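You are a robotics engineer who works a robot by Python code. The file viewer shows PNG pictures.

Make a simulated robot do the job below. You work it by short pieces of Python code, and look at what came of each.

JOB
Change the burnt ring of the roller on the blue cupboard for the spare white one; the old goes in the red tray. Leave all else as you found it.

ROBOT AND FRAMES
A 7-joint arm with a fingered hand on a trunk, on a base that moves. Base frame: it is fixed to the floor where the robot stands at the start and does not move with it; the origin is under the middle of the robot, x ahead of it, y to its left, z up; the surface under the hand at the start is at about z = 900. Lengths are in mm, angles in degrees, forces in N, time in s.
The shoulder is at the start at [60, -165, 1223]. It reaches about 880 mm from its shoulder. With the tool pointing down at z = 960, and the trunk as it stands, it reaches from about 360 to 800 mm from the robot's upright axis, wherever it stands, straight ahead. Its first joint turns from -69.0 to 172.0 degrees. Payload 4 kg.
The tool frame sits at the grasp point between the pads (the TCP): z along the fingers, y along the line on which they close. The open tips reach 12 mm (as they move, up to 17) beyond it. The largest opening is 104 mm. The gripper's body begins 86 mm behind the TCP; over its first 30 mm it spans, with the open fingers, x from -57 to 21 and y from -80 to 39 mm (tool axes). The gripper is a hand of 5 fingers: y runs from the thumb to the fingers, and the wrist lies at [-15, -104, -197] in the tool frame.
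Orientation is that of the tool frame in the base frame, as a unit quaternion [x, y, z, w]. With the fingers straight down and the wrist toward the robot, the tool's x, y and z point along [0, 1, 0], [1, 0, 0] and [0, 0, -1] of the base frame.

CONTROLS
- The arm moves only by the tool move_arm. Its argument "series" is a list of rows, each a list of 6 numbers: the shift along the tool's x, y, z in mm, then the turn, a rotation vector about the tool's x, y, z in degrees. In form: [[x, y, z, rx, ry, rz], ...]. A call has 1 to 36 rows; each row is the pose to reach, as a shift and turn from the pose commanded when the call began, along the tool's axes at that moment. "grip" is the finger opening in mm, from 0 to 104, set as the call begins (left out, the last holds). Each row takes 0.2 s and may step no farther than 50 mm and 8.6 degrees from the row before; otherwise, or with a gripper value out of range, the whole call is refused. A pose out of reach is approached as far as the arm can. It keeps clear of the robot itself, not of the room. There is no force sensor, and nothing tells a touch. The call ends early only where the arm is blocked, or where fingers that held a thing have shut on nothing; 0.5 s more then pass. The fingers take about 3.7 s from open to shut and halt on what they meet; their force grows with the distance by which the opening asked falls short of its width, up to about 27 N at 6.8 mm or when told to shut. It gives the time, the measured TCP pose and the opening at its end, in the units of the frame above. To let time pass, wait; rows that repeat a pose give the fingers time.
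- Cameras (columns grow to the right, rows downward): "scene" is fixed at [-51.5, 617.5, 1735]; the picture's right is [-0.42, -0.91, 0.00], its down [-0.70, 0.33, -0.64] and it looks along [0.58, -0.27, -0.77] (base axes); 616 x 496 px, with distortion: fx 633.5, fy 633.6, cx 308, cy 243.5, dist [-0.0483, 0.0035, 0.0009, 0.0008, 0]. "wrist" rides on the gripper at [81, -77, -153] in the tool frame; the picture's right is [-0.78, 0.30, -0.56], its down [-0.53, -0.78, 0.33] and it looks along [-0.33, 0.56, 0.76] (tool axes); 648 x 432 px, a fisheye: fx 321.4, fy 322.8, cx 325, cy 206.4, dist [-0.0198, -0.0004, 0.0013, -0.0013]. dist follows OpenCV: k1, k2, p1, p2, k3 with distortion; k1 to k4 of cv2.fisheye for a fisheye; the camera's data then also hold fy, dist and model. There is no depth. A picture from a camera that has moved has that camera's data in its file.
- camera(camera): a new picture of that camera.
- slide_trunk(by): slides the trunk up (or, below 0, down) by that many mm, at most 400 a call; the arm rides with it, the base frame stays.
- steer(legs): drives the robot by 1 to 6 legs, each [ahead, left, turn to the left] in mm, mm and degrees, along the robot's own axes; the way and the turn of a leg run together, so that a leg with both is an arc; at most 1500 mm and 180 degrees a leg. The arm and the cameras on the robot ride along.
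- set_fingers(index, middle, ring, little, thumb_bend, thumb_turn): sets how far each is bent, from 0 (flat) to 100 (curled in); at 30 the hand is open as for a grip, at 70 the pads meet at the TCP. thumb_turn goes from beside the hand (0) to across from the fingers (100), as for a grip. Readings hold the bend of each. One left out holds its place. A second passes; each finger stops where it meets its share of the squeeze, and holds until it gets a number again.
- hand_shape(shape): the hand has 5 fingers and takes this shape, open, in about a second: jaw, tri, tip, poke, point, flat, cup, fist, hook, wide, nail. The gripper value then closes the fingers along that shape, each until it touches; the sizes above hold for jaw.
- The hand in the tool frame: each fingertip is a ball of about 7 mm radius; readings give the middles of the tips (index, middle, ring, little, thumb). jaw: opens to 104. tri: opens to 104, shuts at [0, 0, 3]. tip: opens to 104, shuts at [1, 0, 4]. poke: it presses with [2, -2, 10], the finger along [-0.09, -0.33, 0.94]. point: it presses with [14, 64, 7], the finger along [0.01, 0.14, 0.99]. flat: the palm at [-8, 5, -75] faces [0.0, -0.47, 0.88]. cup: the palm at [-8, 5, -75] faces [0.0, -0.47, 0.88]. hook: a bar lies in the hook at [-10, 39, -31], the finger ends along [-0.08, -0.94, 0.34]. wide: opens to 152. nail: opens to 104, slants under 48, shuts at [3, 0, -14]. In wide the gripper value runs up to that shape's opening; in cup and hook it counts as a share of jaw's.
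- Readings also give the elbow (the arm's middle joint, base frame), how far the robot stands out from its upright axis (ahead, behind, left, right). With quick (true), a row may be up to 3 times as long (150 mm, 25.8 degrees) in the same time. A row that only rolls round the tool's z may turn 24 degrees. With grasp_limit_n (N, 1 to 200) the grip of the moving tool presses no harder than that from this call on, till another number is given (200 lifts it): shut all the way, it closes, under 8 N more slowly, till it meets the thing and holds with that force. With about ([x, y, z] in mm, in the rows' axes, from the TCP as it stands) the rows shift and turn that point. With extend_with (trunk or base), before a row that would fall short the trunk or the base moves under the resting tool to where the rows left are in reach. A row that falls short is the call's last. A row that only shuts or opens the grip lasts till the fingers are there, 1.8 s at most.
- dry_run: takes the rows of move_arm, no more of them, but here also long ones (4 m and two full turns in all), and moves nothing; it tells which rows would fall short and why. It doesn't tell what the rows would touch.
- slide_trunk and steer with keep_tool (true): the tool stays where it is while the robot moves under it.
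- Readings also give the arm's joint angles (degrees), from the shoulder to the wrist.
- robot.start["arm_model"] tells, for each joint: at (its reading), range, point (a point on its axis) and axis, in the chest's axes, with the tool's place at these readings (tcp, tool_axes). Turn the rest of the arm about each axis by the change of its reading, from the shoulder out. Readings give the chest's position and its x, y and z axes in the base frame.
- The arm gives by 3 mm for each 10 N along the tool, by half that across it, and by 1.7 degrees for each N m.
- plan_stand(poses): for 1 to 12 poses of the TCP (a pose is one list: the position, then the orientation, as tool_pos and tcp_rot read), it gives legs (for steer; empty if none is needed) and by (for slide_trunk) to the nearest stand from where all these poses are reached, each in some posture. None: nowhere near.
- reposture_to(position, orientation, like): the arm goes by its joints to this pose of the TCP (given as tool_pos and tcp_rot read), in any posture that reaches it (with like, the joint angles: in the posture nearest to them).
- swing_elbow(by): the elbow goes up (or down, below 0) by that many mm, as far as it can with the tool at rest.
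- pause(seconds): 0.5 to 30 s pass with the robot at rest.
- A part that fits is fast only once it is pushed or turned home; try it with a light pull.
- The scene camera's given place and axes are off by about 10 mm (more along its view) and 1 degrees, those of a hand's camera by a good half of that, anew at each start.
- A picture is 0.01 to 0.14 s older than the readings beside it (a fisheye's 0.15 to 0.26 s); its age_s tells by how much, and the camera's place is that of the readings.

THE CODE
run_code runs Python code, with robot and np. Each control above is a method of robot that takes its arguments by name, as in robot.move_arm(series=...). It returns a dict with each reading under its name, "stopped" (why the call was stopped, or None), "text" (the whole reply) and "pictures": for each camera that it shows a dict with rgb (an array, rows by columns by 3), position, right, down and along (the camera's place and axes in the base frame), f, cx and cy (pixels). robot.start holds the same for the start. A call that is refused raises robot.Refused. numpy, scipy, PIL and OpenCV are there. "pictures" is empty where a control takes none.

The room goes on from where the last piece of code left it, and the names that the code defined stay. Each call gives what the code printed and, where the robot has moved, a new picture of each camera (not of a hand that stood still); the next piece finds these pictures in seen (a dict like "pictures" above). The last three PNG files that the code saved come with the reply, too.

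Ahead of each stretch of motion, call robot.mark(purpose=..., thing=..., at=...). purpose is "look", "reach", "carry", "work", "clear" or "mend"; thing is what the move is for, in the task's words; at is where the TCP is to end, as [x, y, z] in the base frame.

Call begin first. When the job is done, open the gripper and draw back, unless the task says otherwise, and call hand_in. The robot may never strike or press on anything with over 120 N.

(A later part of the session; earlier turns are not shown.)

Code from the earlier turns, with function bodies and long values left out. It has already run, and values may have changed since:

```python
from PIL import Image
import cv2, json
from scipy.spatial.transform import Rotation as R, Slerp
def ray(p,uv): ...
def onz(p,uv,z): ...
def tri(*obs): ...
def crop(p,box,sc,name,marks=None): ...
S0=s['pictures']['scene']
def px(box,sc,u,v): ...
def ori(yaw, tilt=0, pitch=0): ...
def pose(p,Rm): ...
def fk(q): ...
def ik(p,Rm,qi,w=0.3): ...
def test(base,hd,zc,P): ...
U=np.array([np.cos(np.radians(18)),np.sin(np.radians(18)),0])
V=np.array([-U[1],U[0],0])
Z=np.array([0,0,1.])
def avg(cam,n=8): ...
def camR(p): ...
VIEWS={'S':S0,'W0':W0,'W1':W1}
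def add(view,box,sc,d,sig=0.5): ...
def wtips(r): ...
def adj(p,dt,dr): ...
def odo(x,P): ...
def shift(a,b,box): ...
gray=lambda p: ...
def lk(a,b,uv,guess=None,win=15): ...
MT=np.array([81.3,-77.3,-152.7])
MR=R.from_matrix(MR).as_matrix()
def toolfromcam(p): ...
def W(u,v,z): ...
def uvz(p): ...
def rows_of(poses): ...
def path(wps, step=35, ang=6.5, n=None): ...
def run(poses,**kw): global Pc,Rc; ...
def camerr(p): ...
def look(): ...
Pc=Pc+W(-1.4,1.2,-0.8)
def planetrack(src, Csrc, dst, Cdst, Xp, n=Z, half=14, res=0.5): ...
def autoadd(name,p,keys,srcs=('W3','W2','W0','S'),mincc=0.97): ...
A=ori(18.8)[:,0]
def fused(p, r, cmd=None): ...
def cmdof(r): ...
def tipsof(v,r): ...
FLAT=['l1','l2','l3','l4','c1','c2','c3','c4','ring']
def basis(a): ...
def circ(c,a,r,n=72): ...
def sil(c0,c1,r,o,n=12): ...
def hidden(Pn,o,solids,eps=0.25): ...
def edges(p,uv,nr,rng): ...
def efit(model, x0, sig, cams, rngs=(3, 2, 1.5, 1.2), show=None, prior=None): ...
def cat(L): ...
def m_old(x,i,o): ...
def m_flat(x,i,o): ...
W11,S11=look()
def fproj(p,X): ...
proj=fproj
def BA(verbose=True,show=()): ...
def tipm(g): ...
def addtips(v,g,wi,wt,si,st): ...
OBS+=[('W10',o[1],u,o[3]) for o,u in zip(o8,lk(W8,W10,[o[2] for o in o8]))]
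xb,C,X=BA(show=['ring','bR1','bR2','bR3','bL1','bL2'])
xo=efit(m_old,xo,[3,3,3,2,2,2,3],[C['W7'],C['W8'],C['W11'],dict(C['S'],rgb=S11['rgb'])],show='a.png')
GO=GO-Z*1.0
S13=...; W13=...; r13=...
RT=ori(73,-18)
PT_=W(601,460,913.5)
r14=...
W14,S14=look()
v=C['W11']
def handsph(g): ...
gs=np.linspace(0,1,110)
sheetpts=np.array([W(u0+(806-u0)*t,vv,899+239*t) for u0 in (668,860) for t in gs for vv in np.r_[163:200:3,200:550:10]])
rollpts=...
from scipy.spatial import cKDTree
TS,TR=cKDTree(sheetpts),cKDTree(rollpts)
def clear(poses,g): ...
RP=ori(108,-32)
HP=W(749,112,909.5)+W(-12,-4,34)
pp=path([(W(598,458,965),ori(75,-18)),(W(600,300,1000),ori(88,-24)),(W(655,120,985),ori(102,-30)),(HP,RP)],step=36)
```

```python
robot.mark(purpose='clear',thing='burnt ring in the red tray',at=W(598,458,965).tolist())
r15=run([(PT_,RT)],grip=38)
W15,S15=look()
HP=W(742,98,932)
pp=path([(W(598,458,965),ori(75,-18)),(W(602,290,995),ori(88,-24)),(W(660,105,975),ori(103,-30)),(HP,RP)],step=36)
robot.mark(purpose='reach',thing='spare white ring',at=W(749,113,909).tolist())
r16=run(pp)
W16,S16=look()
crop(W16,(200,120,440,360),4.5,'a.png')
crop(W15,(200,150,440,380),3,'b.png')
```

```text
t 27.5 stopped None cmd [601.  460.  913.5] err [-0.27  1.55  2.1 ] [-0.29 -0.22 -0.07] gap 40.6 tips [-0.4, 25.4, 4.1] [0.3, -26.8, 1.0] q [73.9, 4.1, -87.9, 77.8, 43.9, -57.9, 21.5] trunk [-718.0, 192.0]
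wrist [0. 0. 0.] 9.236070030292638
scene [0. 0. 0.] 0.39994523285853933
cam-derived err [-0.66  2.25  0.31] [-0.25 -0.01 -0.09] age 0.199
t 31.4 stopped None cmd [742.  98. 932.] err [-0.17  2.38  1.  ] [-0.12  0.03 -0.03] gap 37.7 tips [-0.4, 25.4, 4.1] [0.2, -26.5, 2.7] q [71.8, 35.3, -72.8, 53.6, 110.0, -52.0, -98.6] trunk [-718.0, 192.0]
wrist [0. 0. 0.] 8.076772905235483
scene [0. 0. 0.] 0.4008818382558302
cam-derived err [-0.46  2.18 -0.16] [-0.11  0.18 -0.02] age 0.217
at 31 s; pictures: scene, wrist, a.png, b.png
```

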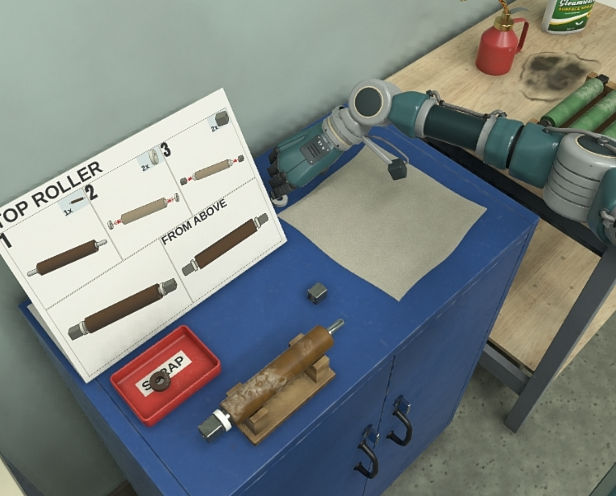

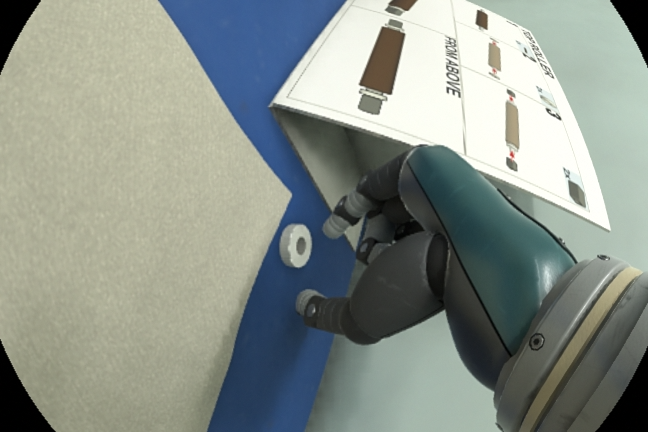

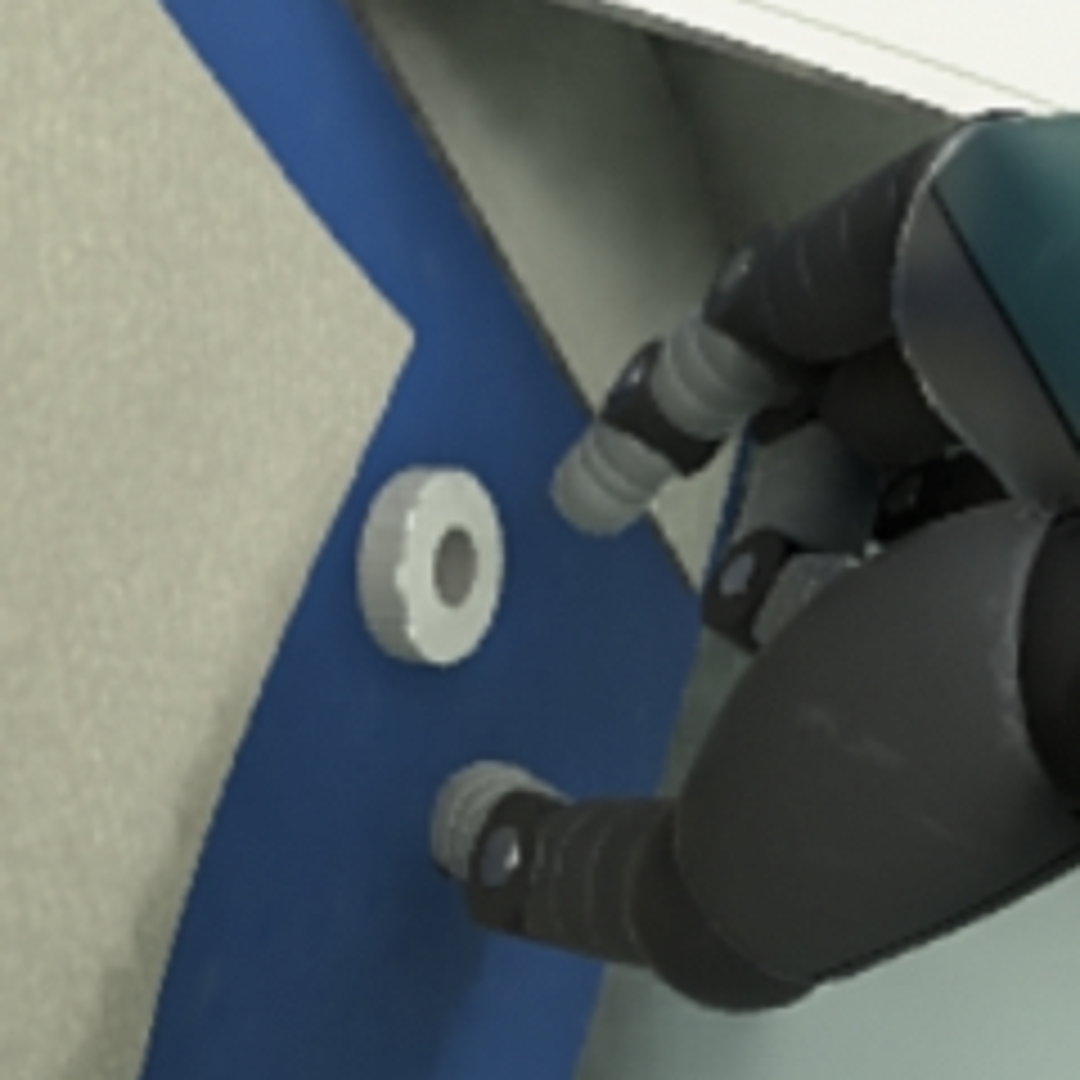

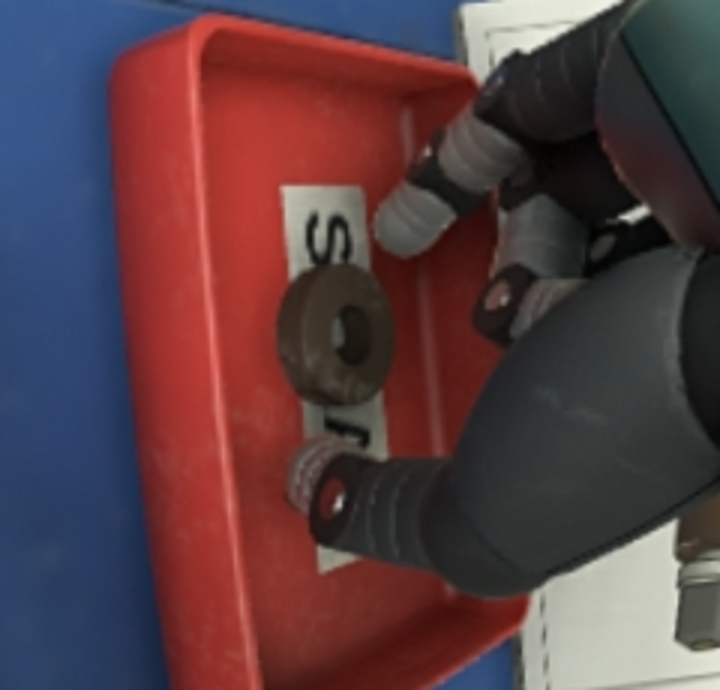

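```python
print('tray',shift(S0,S16,(105,370,140,410)),'sheet',shift(S0,S16,(150,100,250,240)))
VIEWS['W14']=fused(W14,r14,cmdof(r14)+V*1);VIEWS['W16']=fused(W16,r16,cmdof(r16)+V*1)
add('W14',(200,150),4.5,{'l4':(419,276),'l1':(545,281),'l2':(592,816),'l3':(477,860)},0.5)
add('W16',(200,120),4.5,{'c1':(418,335),'ring':(455,567)},0.5)
OBS+=[('W16','sheetT',np.array([610.5,231.5]),1.0),('W16','sheet',np.array([269.5,105.5]),1.5)]
OBS=[o for o in OBS if not (o[0]=='W11' and o[1]=='l3')]
autoadd('W13',fused(W13,r13,cmdof(r13)),FLAT,srcs=('W11','W7','W4','W3','W2','W0'))
add('W13',(210,190),7,{'crb':(164,238),'crb2':(321,243),'cr2':(368,932)},0.6)
xb,C,X=BA(show=['ring','sheet','sheetT','c1'])
xo=efit(m_old,xo,[3,3,3,2,2,2,3],[C['W7'],C['W8'],C['W11'],dict(C['S'],rgb=S11['rgb'])])
xn=efit(m_flat,np.r_[uvz(X['ring']),14.3,8,6],[3,3,3,2,2,2],[C['W16'],C['W8'],C['W11'],C['W0']],show='b.png')
print(uvz(C['W16']['tp']),uvz(C['W16']['tp']-Pc))
```

```text
tray (array([-0.08,  0.11], dtype=float32), 0.995) sheet (array([-0.01,  0.02], dtype=float32), 0.999)
l1 W11 [-1.2  2.7] 0.986; l4 W7 [-0.5  0.3] 0.979; c1 W11 [-1.9  3.7] 0.975; ring W11 [-2.1  4.1] 0.974; 
S {'c2': (-0.8, -0.2)}
W0 {'c2': (0.4, -0.7)}
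W3 {'l1': (0.8, 0.0), 'c2': (-1.0, -0.3)}
W4 {'c1': (1.0, 0.8)}
W10 {'l1': (-1.1, 0.5), 'c2': (0.6, 0.8)}
W16 {'sheet': (0.9, -0.2)}
W13 {'l1': (0.5, -0.9), 'l4': (-0.2, 1.3), 'cr2': (-1.2, -0.2)}
W3 W3 [-0.   0.1]; W3 W3 [-0.6 -0.7]; S W3 [0.3 0.2]; S W3 [-0.1 -0.6]; W4 W4 [-0.4  0.1]; W4 W4 [-0.7 -0.2]; S W4 [0.5 1.1]; S W4 [ 0.1 -0.2]; W10 W10 [ 0.1 -0.2]; W10 W10 [ 0.4 -0.3]; S W10 [0.7 1.3]; S W10 [0.4 0.4]; W11 W11 [ 0.7 -0.2]; W11 W11 [ 0.9 -0.1]; S W11 [0.3 0.1]; S W11 [-0.  -0.3]; S W0 [-0.   0.4]; S W0 [-1.5 -0.1]; S W2 [-1.9  0.2]; 
scene [ 2.61 -1.36 27.11 -0.38 -0.42 -0.87] wrist [-1.87 -1.02 -2.95 -0.62  0.8  -0.01] sd [0.41 0.59 0.71 0.14 0.11 0.11] top 898.9651372713406 0.6820875538966613 odo [0.51 1.5  0.01]
W0 [0.05 0.07 0.11] [-0.02 -0.09 -0.03]
W2 [-0.72 -0.13  0.04] [ 0.05 -0.06  0.01]
W3 [ 2.28 -0.6  -0.63] [ 0.03 -0.03  0.05]
W4 [ 0.69 -1.03 -0.18] [-0.    0.11  0.01]
W7 [ 0.74 -0.24 -0.74] [-0.    0.08 -0.06]
W8 [-0.91  1.36 -0.41] [0.12 0.29 0.15]
W10 [-1.42  0.86 -0.82] [0.17 0.72 0.22]
W11 [ 0.44 -0.62  0.84] [-0.07 -0.21 -0.2 ]
W14 [0.27 0.55 0.57] [ 0.04 -0.   -0.01]
W16 [-0.13 -0.04  0.05] [ 0.03  0.   -0.  ]
W13 [-0.86 -0.17  1.65] [-0.31 -0.52 -0.36]
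ring [749.54 114.83 906.28]
sheet [669.94 164.17 902.46]
sheetT [ 803.86  167.53 1139.13]
c1 [726.18 140.29 900.49]
fit [471.55 252.43 958.59  14.14   7.53   5.1   19.88] sd [0.03 0.04 0.07 0.03 0.06 0.04 0.06] n [151, 139, 156, 117] med 0.34
fit [748.72 114.03 906.61  14.43   7.48   5.96] sd [0.11 0.06 0.1  0.04 0.09 0.06] n [153, 130, 92, 151] med 0.3
[741.46  99.85 932.56] [-0.54  1.85  0.56]
at 31 s; pictures: b.png
```

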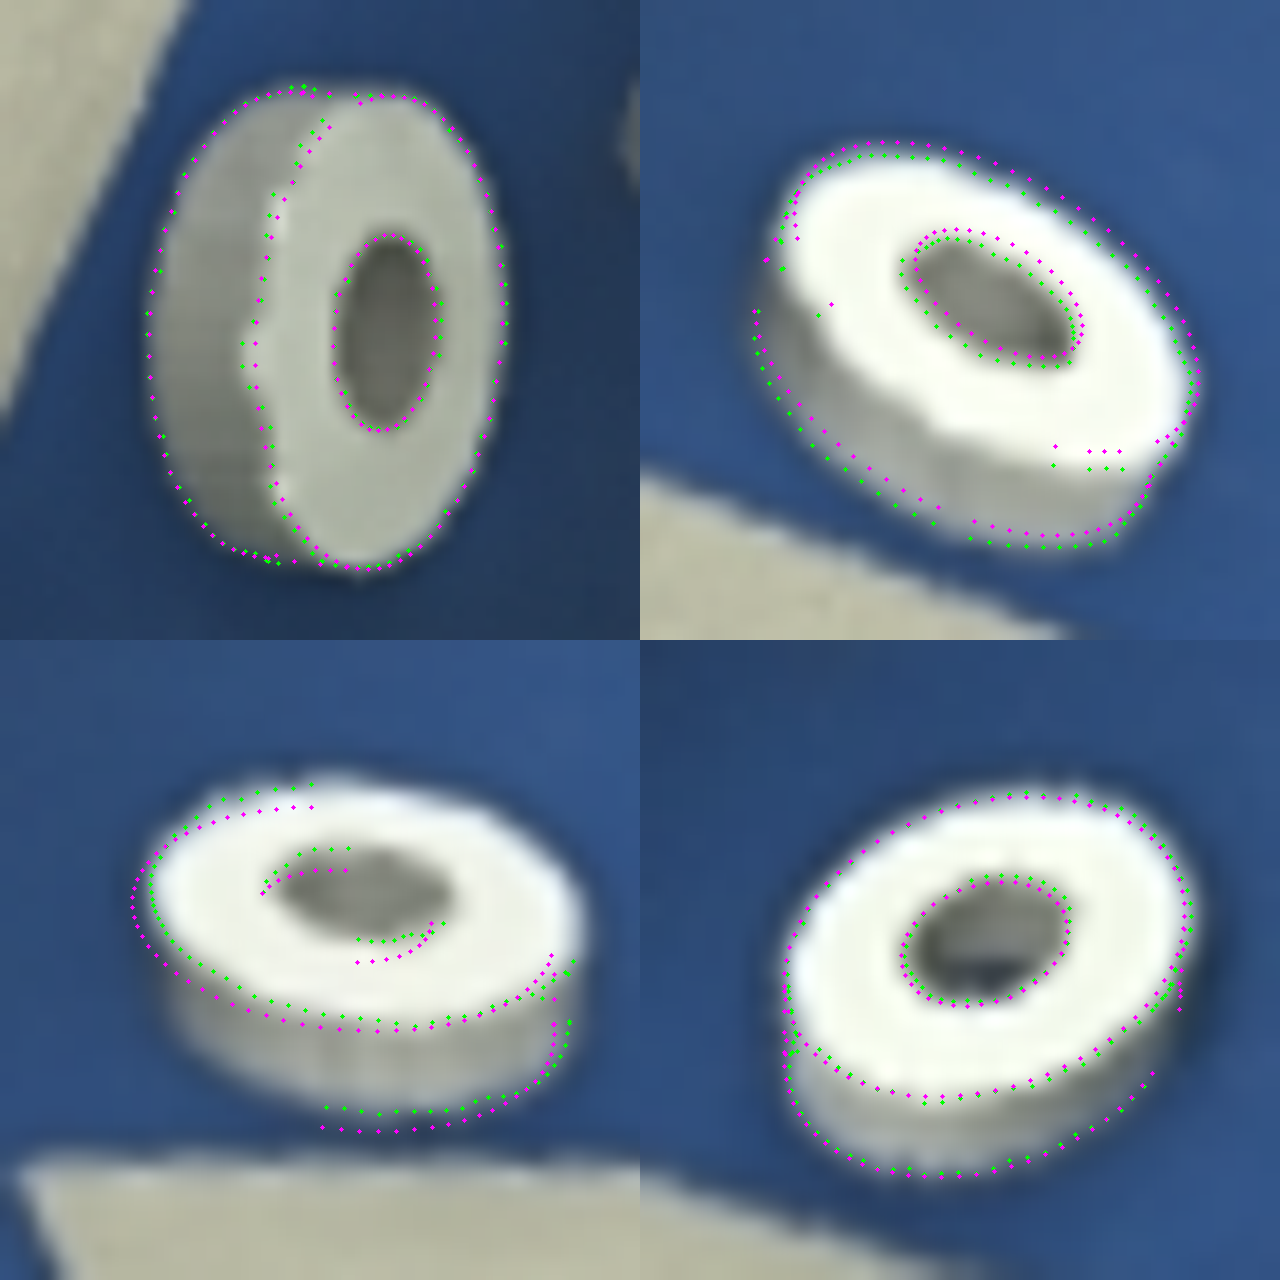

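```python
off=W(-0.5,1.85,0.55)
pin=RP@np.array([0.2,-0.7,3.6]);GP=W(748.9,114.2,0)-pin*[1,1,0]+Z*909.1-off
print(uvz(GP))
pp=path([(GP+W(-1,-1,12),RP),(GP,RP)],step=8)
clear(pp,38)
r17=run(pp)
W17,S17=look()
crop(W17,(250,190,410,340),7,'a.png')
crop(S17,(250,150,340,240),10,'c.png')
print('sheet',shift(S0,S17,(150,100,250,240)))
```

```text
[747.66 113.05 908.55]
[743. 102. 931.] sheet 17.0 2 roller 223.0 19 top 21.1 15
[745. 108. 927.] sheet 11.0 3 roller 218.0 19 top 17.0 15
[747. 112. 921.] sheet 8.0 3 roller 214.0 19 top 11.9 15
[747. 113. 915.] sheet 9.0 3 roller 212.0 19 top 5.6 15
[748. 113. 910.] sheet 10.0 3 roller 211.0 19 top 0.6 15
[748. 113. 909.] sheet 10.0 3 roller 211.0 19 top -1.0 15
t 32.9 stopped None cmd [747.66 113.05 908.55] err [-0.69  1.53  3.15] [-0.09 -0.    0.06] gap 37.4 tips [-0.4, 25.4, 4.1] [0.2, -26.5, 2.7] q [70.1, 32.3, -72.3, 50.7, 109.3, -50.4, -99.9] trunk [-718.0, 192.0]
wrist [0. 0. 0.] 0.43320913827922575
scene [0. 0. 0.] 0.399705762987013
cam-derived err [-1.43  1.34  2.95] [-0.01 -0.02  0.07] age 0.211
sheet (array([-0.01,  0.01], dtype=float32), 1.0)
at 33 s; pictures: scene, wrist, a.png, c.png
```

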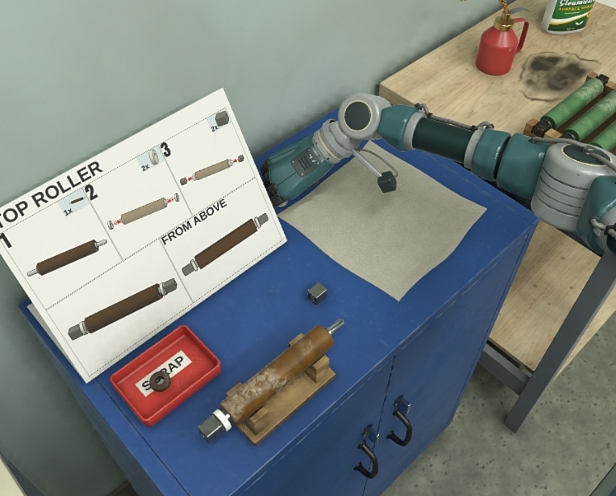

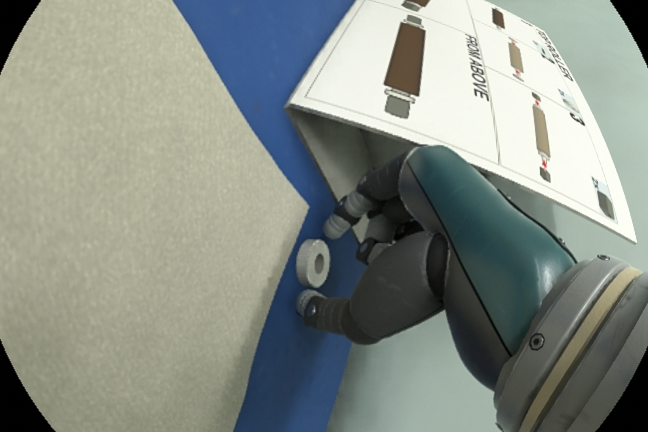

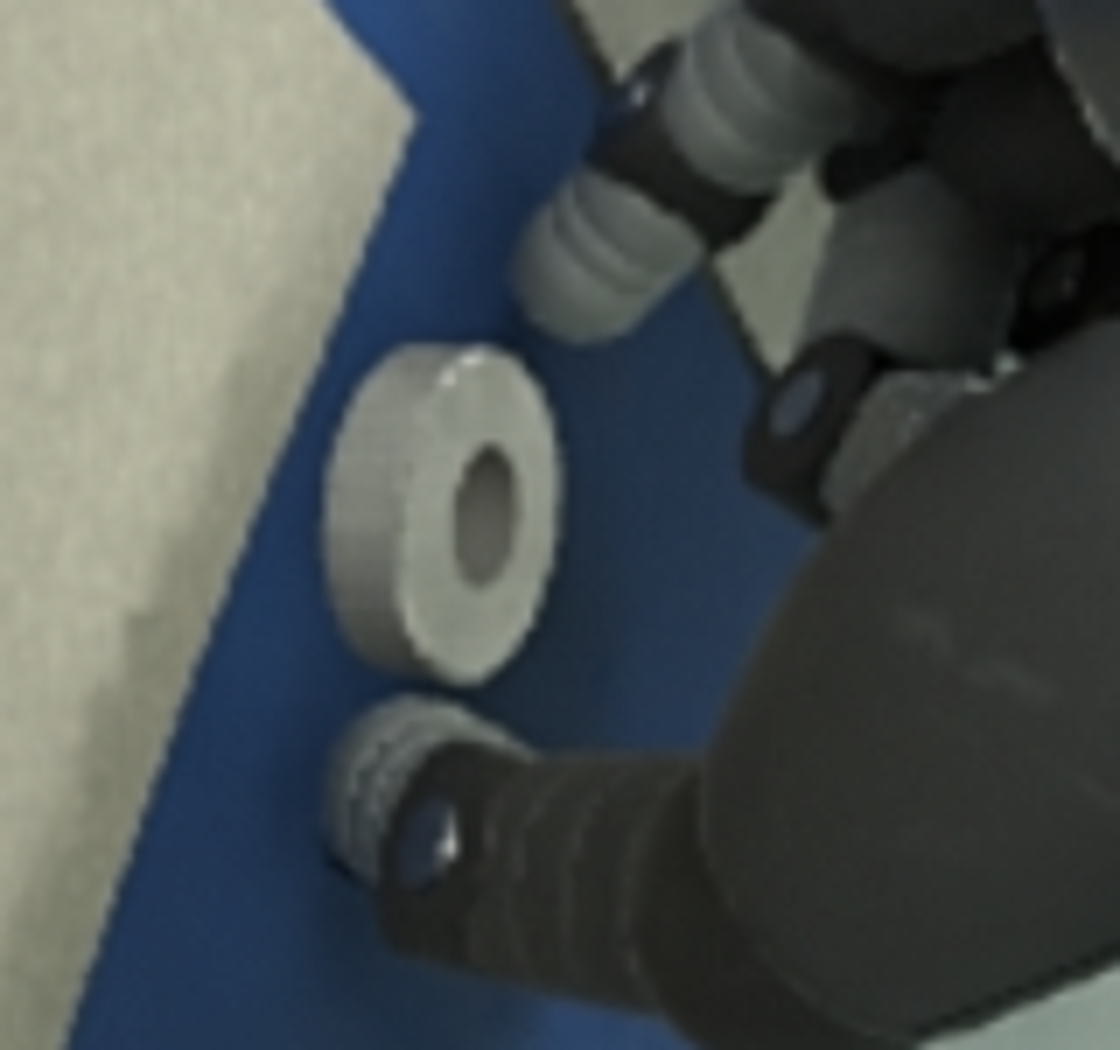

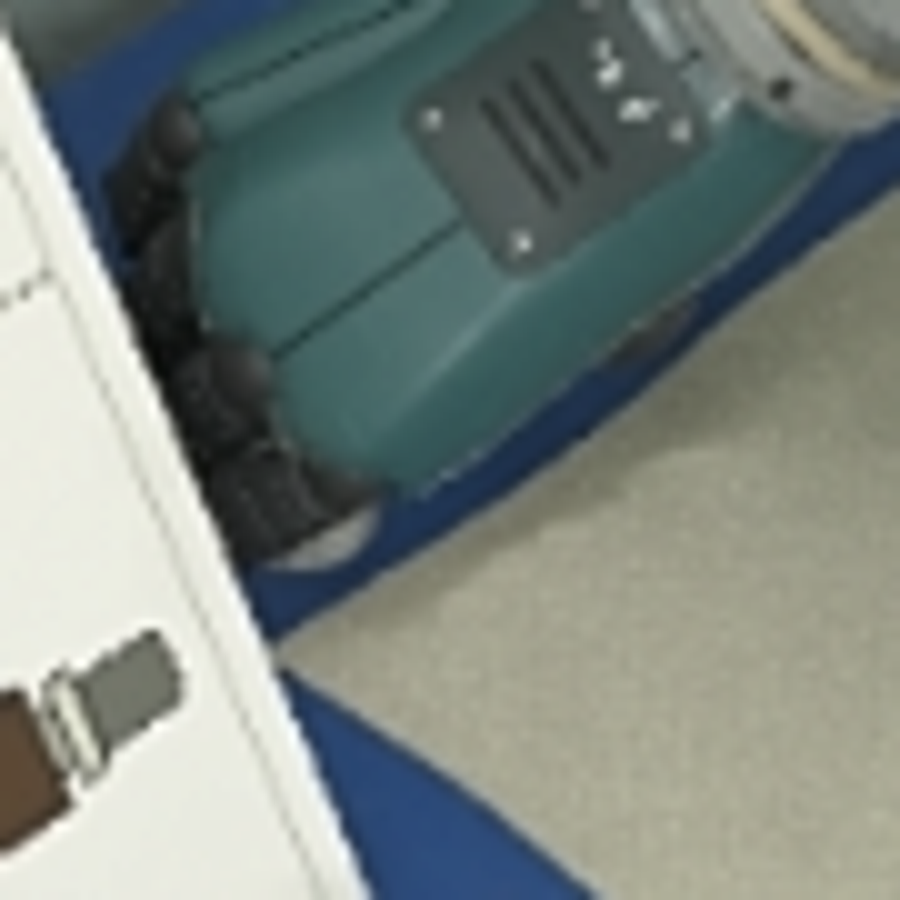

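```python
def camof(p,tp,tR):
    q=dict(p);q['tp']=np.array(tp);q['tR']=tR;q['position']=tp+tR@(MT+MR@xb[6:9]);q['right'],q['down'],q['along']=(tR@MR@R.from_rotvec(np.radians(xb[9:12])).as_matrix()).T;return q
f17=fused(W17,r17);c17=camof(W17,f17['tp'],f17['tR']);print(uvz(c17['tp']))
x16=efit(m_flat,xn,[.01,3,3,2,2,2],[C['W16']])
x17=efit(m_flat,x16,[5,5,5,.001,.001,.001],[c17],rngs=(4,3,2,1.5,1.2),show='a.png')
x17b=efit(m_flat,x16,[.01,5,5,1,1,1],[c17],rngs=(4,3,2,1.5,1.2))
for t in tipm(37.5): print(uvz(c17['tp']+c17['tR']@t))
print('thumb',shift(W16,W17,(305,295,345,330)),'index',shift(W16,W17,(335,190,375,228)))
# the old ring in the tool frame, for comparison
def m_hand(x,i,o,g=25):
    c=x[:3];n=R.from_euler('yx',[x[3],x[4]],degrees=True).apply([0,0,1]);Rr,t,rh=x[5:8]  # c: face toward the hand; n: away from the hand
    a,b=tipm(g)
    return *cat([circ(c,n,Rr),circ(c+n*t,n,Rr),circ(c,n,rh,36),sil(c,c+n*t,Rr,o,4)]),[('cyl',c,c+n*t,Rr,rh),('cap',b,b+[1,-12,-20],10.5),('cap',a,a+[0,8,-14],7)]
I3=np.eye(3);O3=np.zeros(3)
h14=efit(m_hand,[-2,-0.7,0.3,32,0,*x16[3:]],[5,5,5,10,10,.001,.001,.001],[camof(W14,O3,I3)],show='b.png')
print('spare in tool',c17['tR'].T@(W(*x17[:3])-c17['tp']))
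```

```text
[746.6  114.49 911.6 ]
fit [748.72 114.12 906.62  14.43   7.52   6.  ] sd [0.01 0.05 0.05 0.05 0.1  0.06] n [152] med 0.17
fit [748.05 113.89 907.05  14.43   7.52   6.  ] sd [0.39 0.2  0.24 0.   0.   0.  ] n [147] med 0.22
fit [748.72 114.27 906.55  14.64   7.27   6.18] sd [0.01 0.05 0.05 0.05 0.09 0.07] n [151] med 0.2
[748.79 140.24 908.16]
[747.76  87.74 909.11]
thumb (array([0.1 , 0.25], dtype=float32), 0.915) index (array([ 0.83, -0.21], dtype=float32), 0.858)
fit [-0.72 -0.57 -2.72 33.27  2.18 14.43  7.52  6.  ] sd [0.38 0.38 0.7  0.29 0.48 0.   0.   0.  ] n [112] med 0.24
spare in tool [ 1.18 -0.6   4.62]
at 33 s; pictures: a.png, b.png
```

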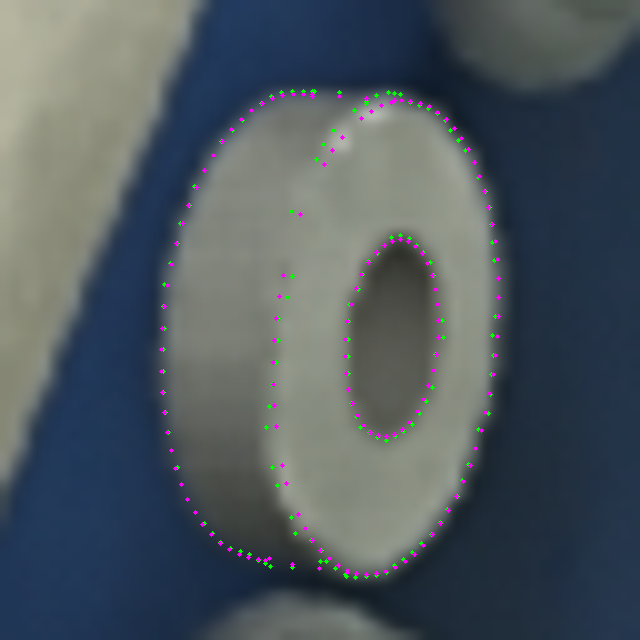

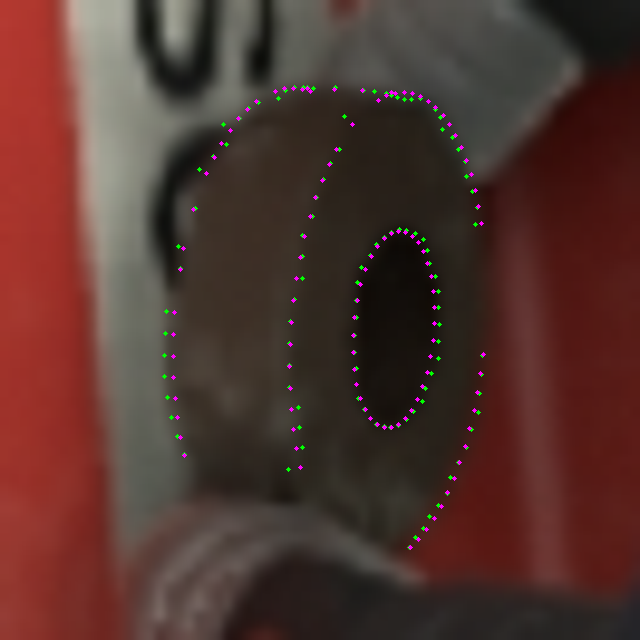

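```python
GP=GP+W(0.2,0,-2.3)
r18=run([(GP,RP)]*2)
W18,S18=look()
f18=fused(W18,r18);c18=camof(W18,f18['tp'],f18['tR']);print(uvz(c18['tp']))
x18=efit(m_flat,x17,[5,5,5,.001,.001,.001],[c18],rngs=(4,3,2,1.5,1.2))
for t in tipm(37.5): print(uvz(c18['tp']+c18['tR']@t)-x18[:3])
print('spare in tool',c18['tR'].T@(W(*x18[:3])-c18['tp']))
print('thumb',shift(W18,W17,(305,300,345,325)),'index',shift(W18,W17,(335,195,365,228)))
crop(W18,(250,190,410,340),7,'a.png')
```

```text
t 33.4 stopped None cmd [747.86 113.05 906.25] err [-1.18  1.94  5.15] [-0.04 -0.12  0.17] gap 37.6 tips [-0.4, 25.4, 4.1] [0.2, -26.5, 2.7] q [70.0, 32.2, -72.2, 50.5, 109.3, -50.3, -100.1] trunk [-718.0, 192.0]
wrist [0. 0. 0.] 1.9855978985672915
scene [0. 0. 0.] 0.400810379136992
cam-derived err [-1.27  2.93  4.99] [-0.12 -0.05  0.12] age 0.209
[746.64 115.49 911.32]
fit [748.08 114.66 907.08  14.43   7.52   6.  ] sd [0.35 0.18 0.21 0.   0.   0.  ] n [149] med 0.22
[ 0.77 26.58  0.83]
[ -0.3  -25.92   1.73]
spare in tool [ 1.03 -0.83  4.36]
thumb (array([-0.28, -0.34], dtype=float32), 0.846) index (array([-0.26, -0.31], dtype=float32), 0.971)
at 33 s; pictures: scene, wrist, a.png
```

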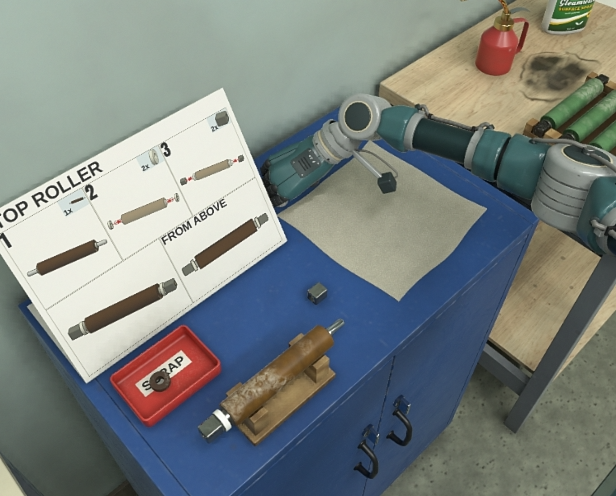

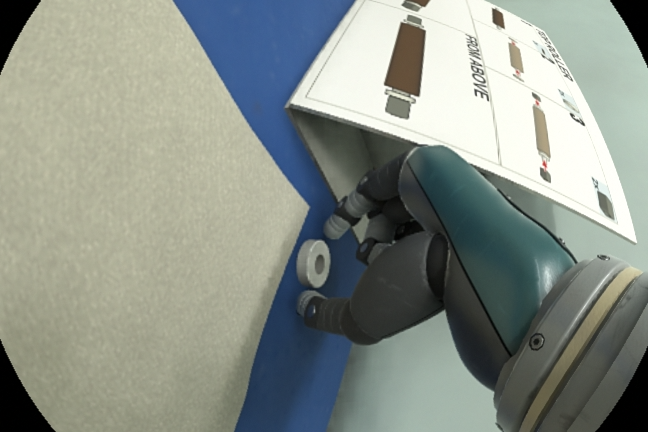

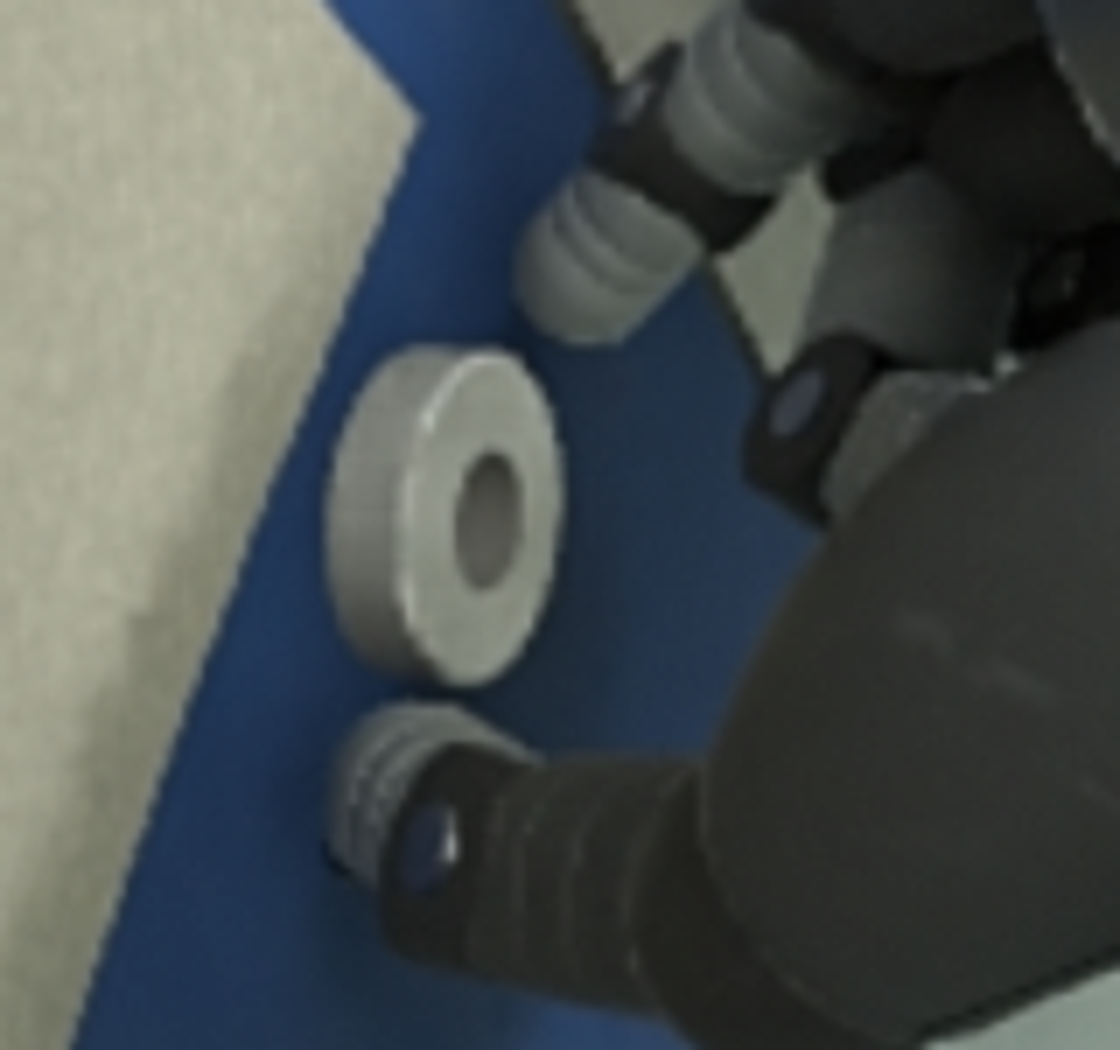

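```python
GP=W(747.0,112.7,909.7)
r19=run([(GP,RP)]*4,grip=0,grasp_limit_n=7)
W19,S19=look()
crop(W19,(250,190,410,340),7,'a.png')
h19=efit(m_hand,[1,-0.7,4.4,32,0,*x16[3:]],[5,5,5,10,10,.001,.001,.001],[camof(W19,O3,I3)],show='b.png')
```

```text
t 34.7 stopped None cmd [747.  112.7 909.7] err [-0.25  1.85  1.8 ] [-0.07 -0.11  0.06] gap 23.5 tips [0.4, 17.3, 3.8] [-0.8, -21.1, 4.1] q [70.0, 32.3, -72.1, 50.7, 109.3, -50.5, -100.0] trunk [-718.0, 192.0]
wrist [0. 0. 0.] 3.106036141594269
scene [0. 0. 0.] 0.4003347123306801
cam-derived err [-0.34  3.12  1.66] [-0.07  0.11 -0.03] age 0.188
fit [ 1.78 -1.42  3.08 32.39  0.55 14.43  7.52  6.  ] sd [0.36 0.39 0.74 0.37 0.54 0.   0.   0.  ] n [112] med 0.2
at 35 s; pictures: scene, wrist, a.png, b.png
```

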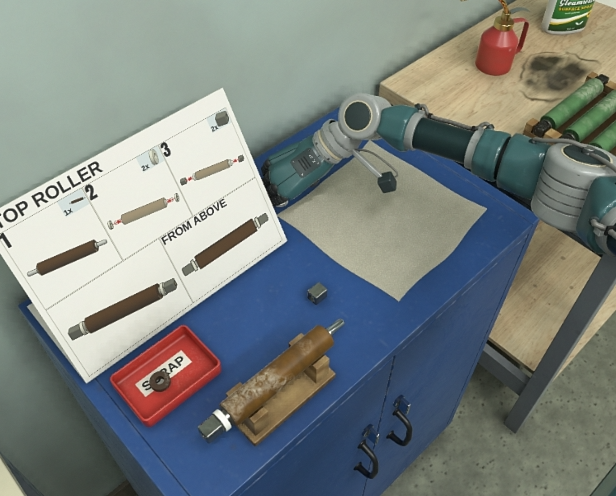

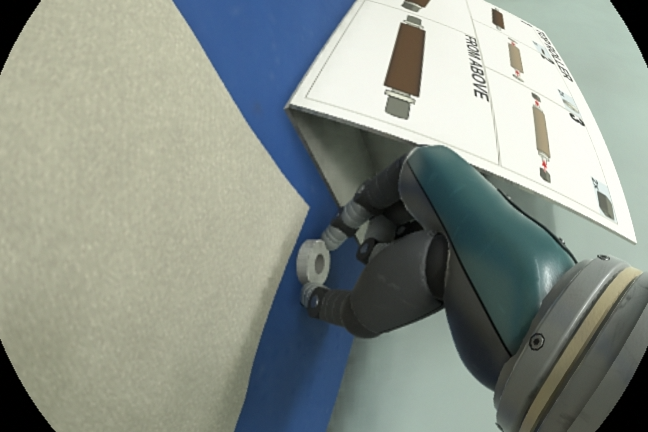

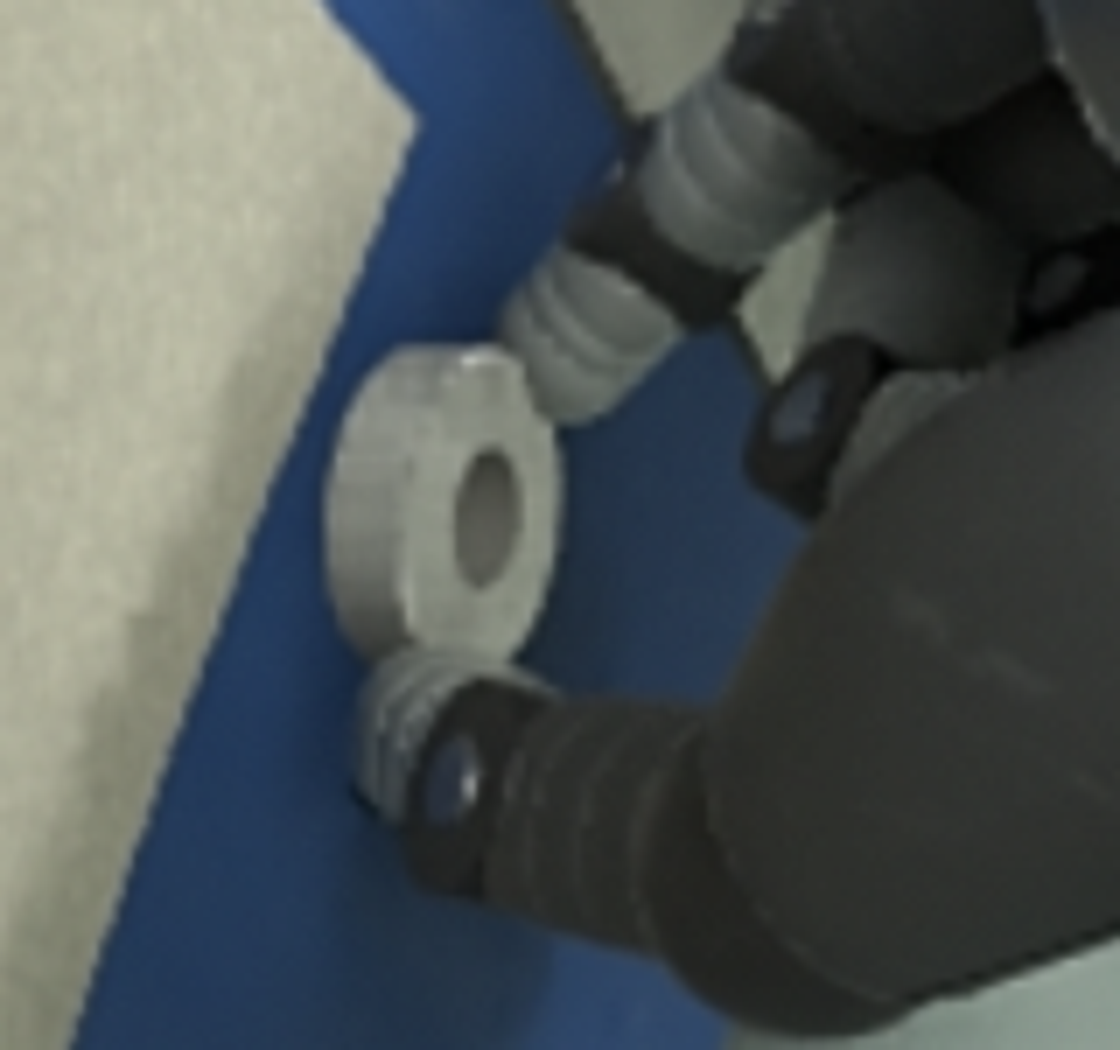

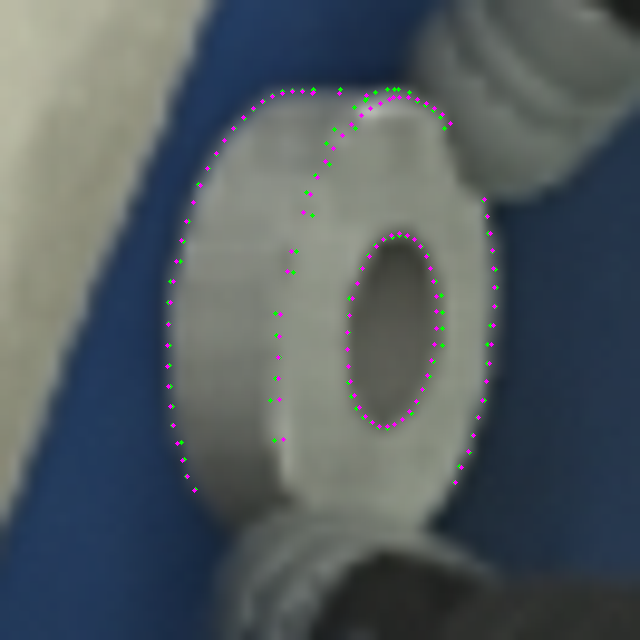

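```python
robot.mark(purpose='carry',thing='spare white ring to the axle',at=(GO-A*42).tolist())
r20=run([(GP+W(*d),RP) for d in ((0,0,2.5),(0,-0.5,7),(-2,-4,14),(-5,-9,20),(-6,-11,22))])
W20,S20=look()
crop(W20,(250,190,410,340),7,'a.png')
h20=efit(m_hand,h19,[5,5,5,10,10,.001,.001,.001],[camof(W20,O3,I3)],show='b.png')
```

```text
t 36.1 stopped stopped in row 5: the held thing left the tool; the commanded pose is now the measured one cmd [741.  101.7 931.7] err [-0.27  0.82  1.7 ] [-0.1   0.14  0.08] gap 6.1 tips [0.7, 7.7, 4.3] [-0.5, -11.4, 2.8] q [71.9, 35.4, -73.5, 54.3, 110.0, -51.2, -98.0] trunk [-718.0, 192.0]
wrist [0. 0. 0.] 1.9945773319615911
scene [0. 0. 0.] 0.3999321411115766
cam-derived err [-0.06  2.17  1.06] [-0.03  0.13 -0.02] age 0.199
fit [ 3.56 -3.36 -1.12 33.72 -0.   14.43  7.52  6.  ] sd [0.66 0.67 1.28 0.7  0.69 0.   0.   0.  ] n [44] med 0.43
at 36 s; pictures: scene, wrist, a.png, b.png
```

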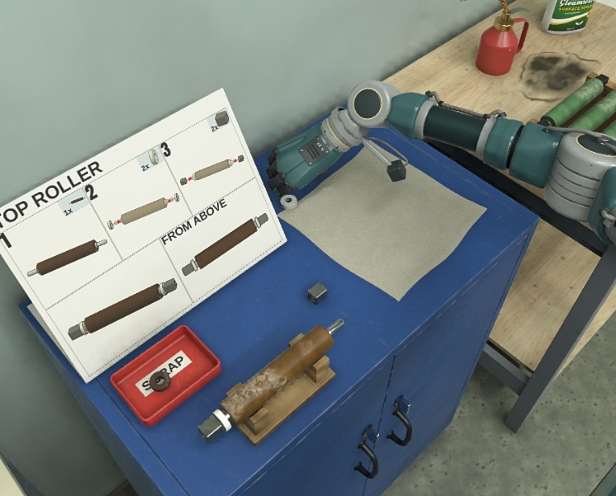

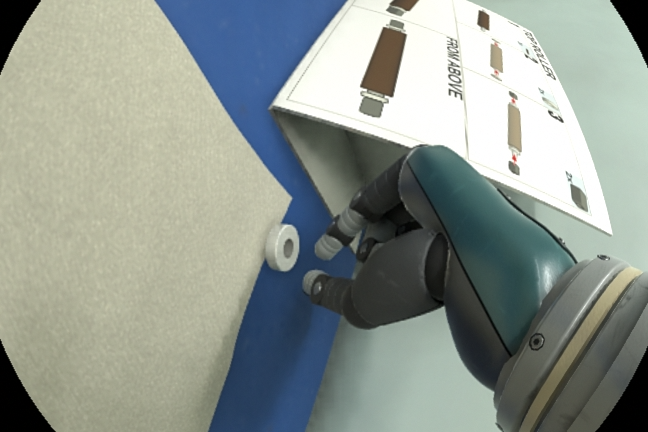

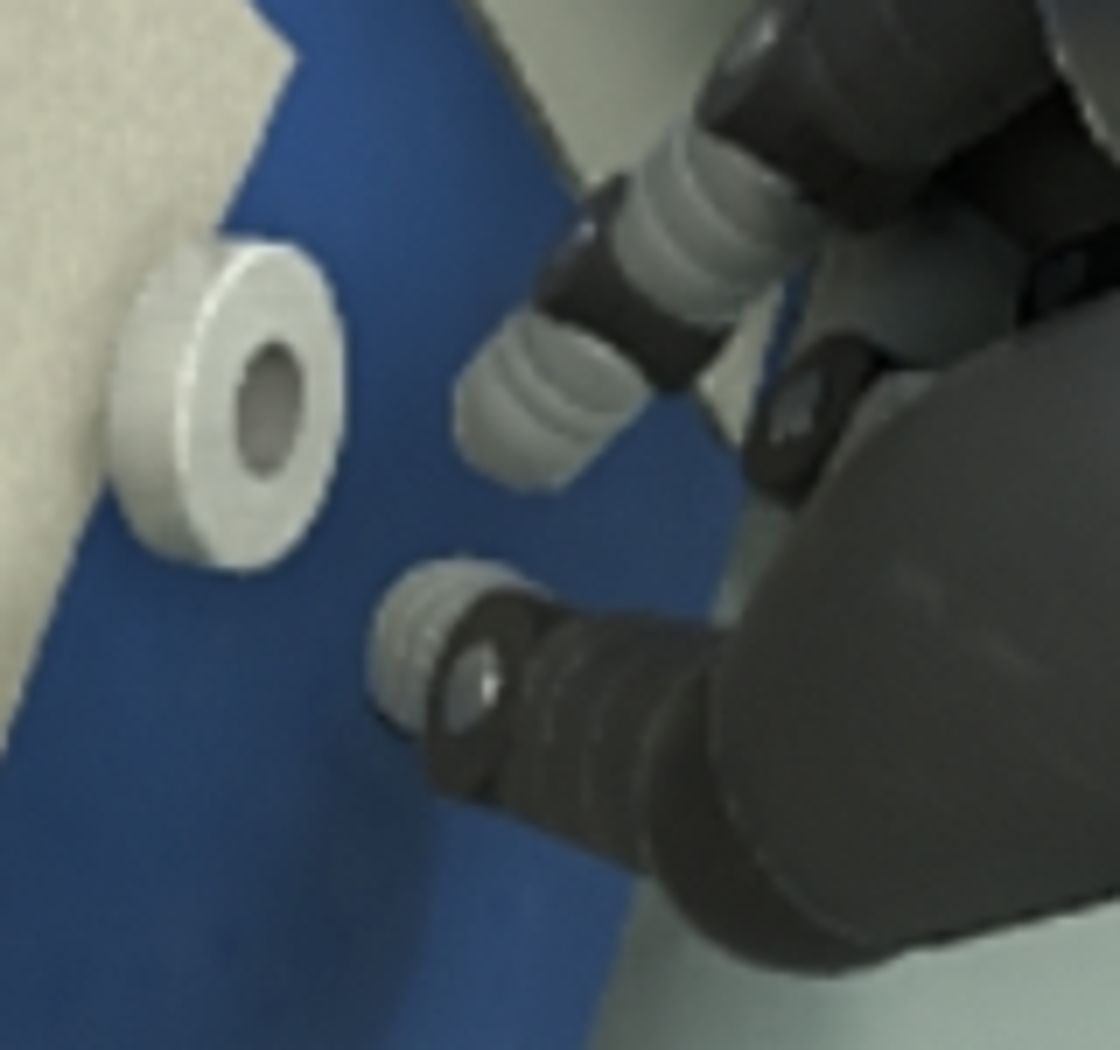

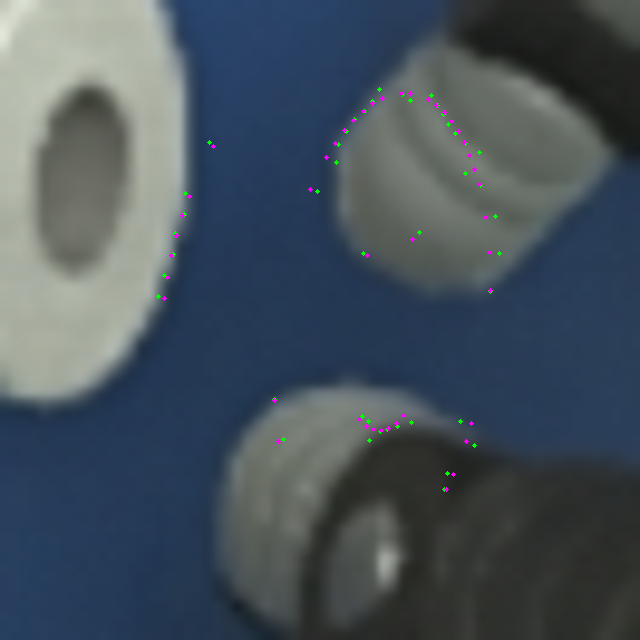

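```python
f20=fused(W20,r20);c20=camof(W20,f20['tp'],f20['tR'])
g=uvz(onz(c20,px((250,190),7,270,408),907));print(g,uvz(onz(C['S'],(289,201),907)))
def m_flat2(x,i,o):
    c=W(*x[:3]);Rr,t,rh=x[3:6];n=Z+np.radians(x[6])*U+np.radians(x[7])*V;n/=np.linalg.norm(n)
    return *cat([circ(c,n,Rr),circ(c-n*t,n,Rr),circ(c,n,rh,36),sil(c,c-n*t,Rr,o,4)]),[('cyl',c,c-n*t,Rr,rh)]
x20=efit(m_flat2,np.r_[g,x16[3:],0,0],[4,4,4,1,1,1,8,8],[c20,dict(C['S'],rgb=S20['rgb'])],show='a.png')
x16b=efit(m_flat2,np.r_[x16,0,0],[4,4,4,1,1,1,8,8],[C['W16'],dict(C['S'],rgb=S13['rgb'])])
x18b=efit(m_flat2,np.r_[x16,0,0],[4,4,4,1,1,1,8,8],[c18,dict(C['S'],rgb=S13['rgb'])])
print('cloth',shift(S16,S20,(295,205,330,240)),shift(S16,S20,(380,270,420,305)))
def topview(c,u0,u1,v0,v1,z,res):
    uu=np.arange(u1,u0,-res);vv=np.arange(v1,v0,-res);G=uu[:,None,None]*U+vv[None,:,None]*V+z*Z
    m=proj(c,G.reshape(-1,3)).reshape(len(uu),len(vv),2).astype(np.float32);return cv2.remap(c['rgb'],m[...,0],m[...,1],cv2.INTER_CUBIC)
Image.fromarray(np.hstack([topview(c,690,790,50,150,900,0.2) for c in (C['W16'],c20)])).save('b.png')
crop(W20,(200,170,330,432),4.5,'c.png')
```

```text
[736.33 108.27 907.  ] [731.39 105.97 907.  ]
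fit [733.13 106.48 908.95  14.57   6.76   5.92   3.43  -0.38] sd [0.09 0.05 0.07 0.04 0.09 0.08 0.26 0.25] n [149, 146] med 0.16
fit [748.69 114.04 906.69  14.42   7.43   5.98  -0.51  -0.38] sd [0.09 0.05 0.08 0.05 0.11 0.06 0.36 0.39] n [153, 152] med 0.19
fit [748.07 114.58 907.06  14.42   7.21   6.    -0.9   -1.14] sd [0.11 0.06 0.08 0.05 0.11 0.07 0.39 0.4 ] n [153, 152] med 0.28
cloth (array([0.85, 0.84], dtype=float32), 0.958) (array([-0.01,  0.01], dtype=float32), 1.0)
at 36 s; pictures: a.png, b.png, c.png
```

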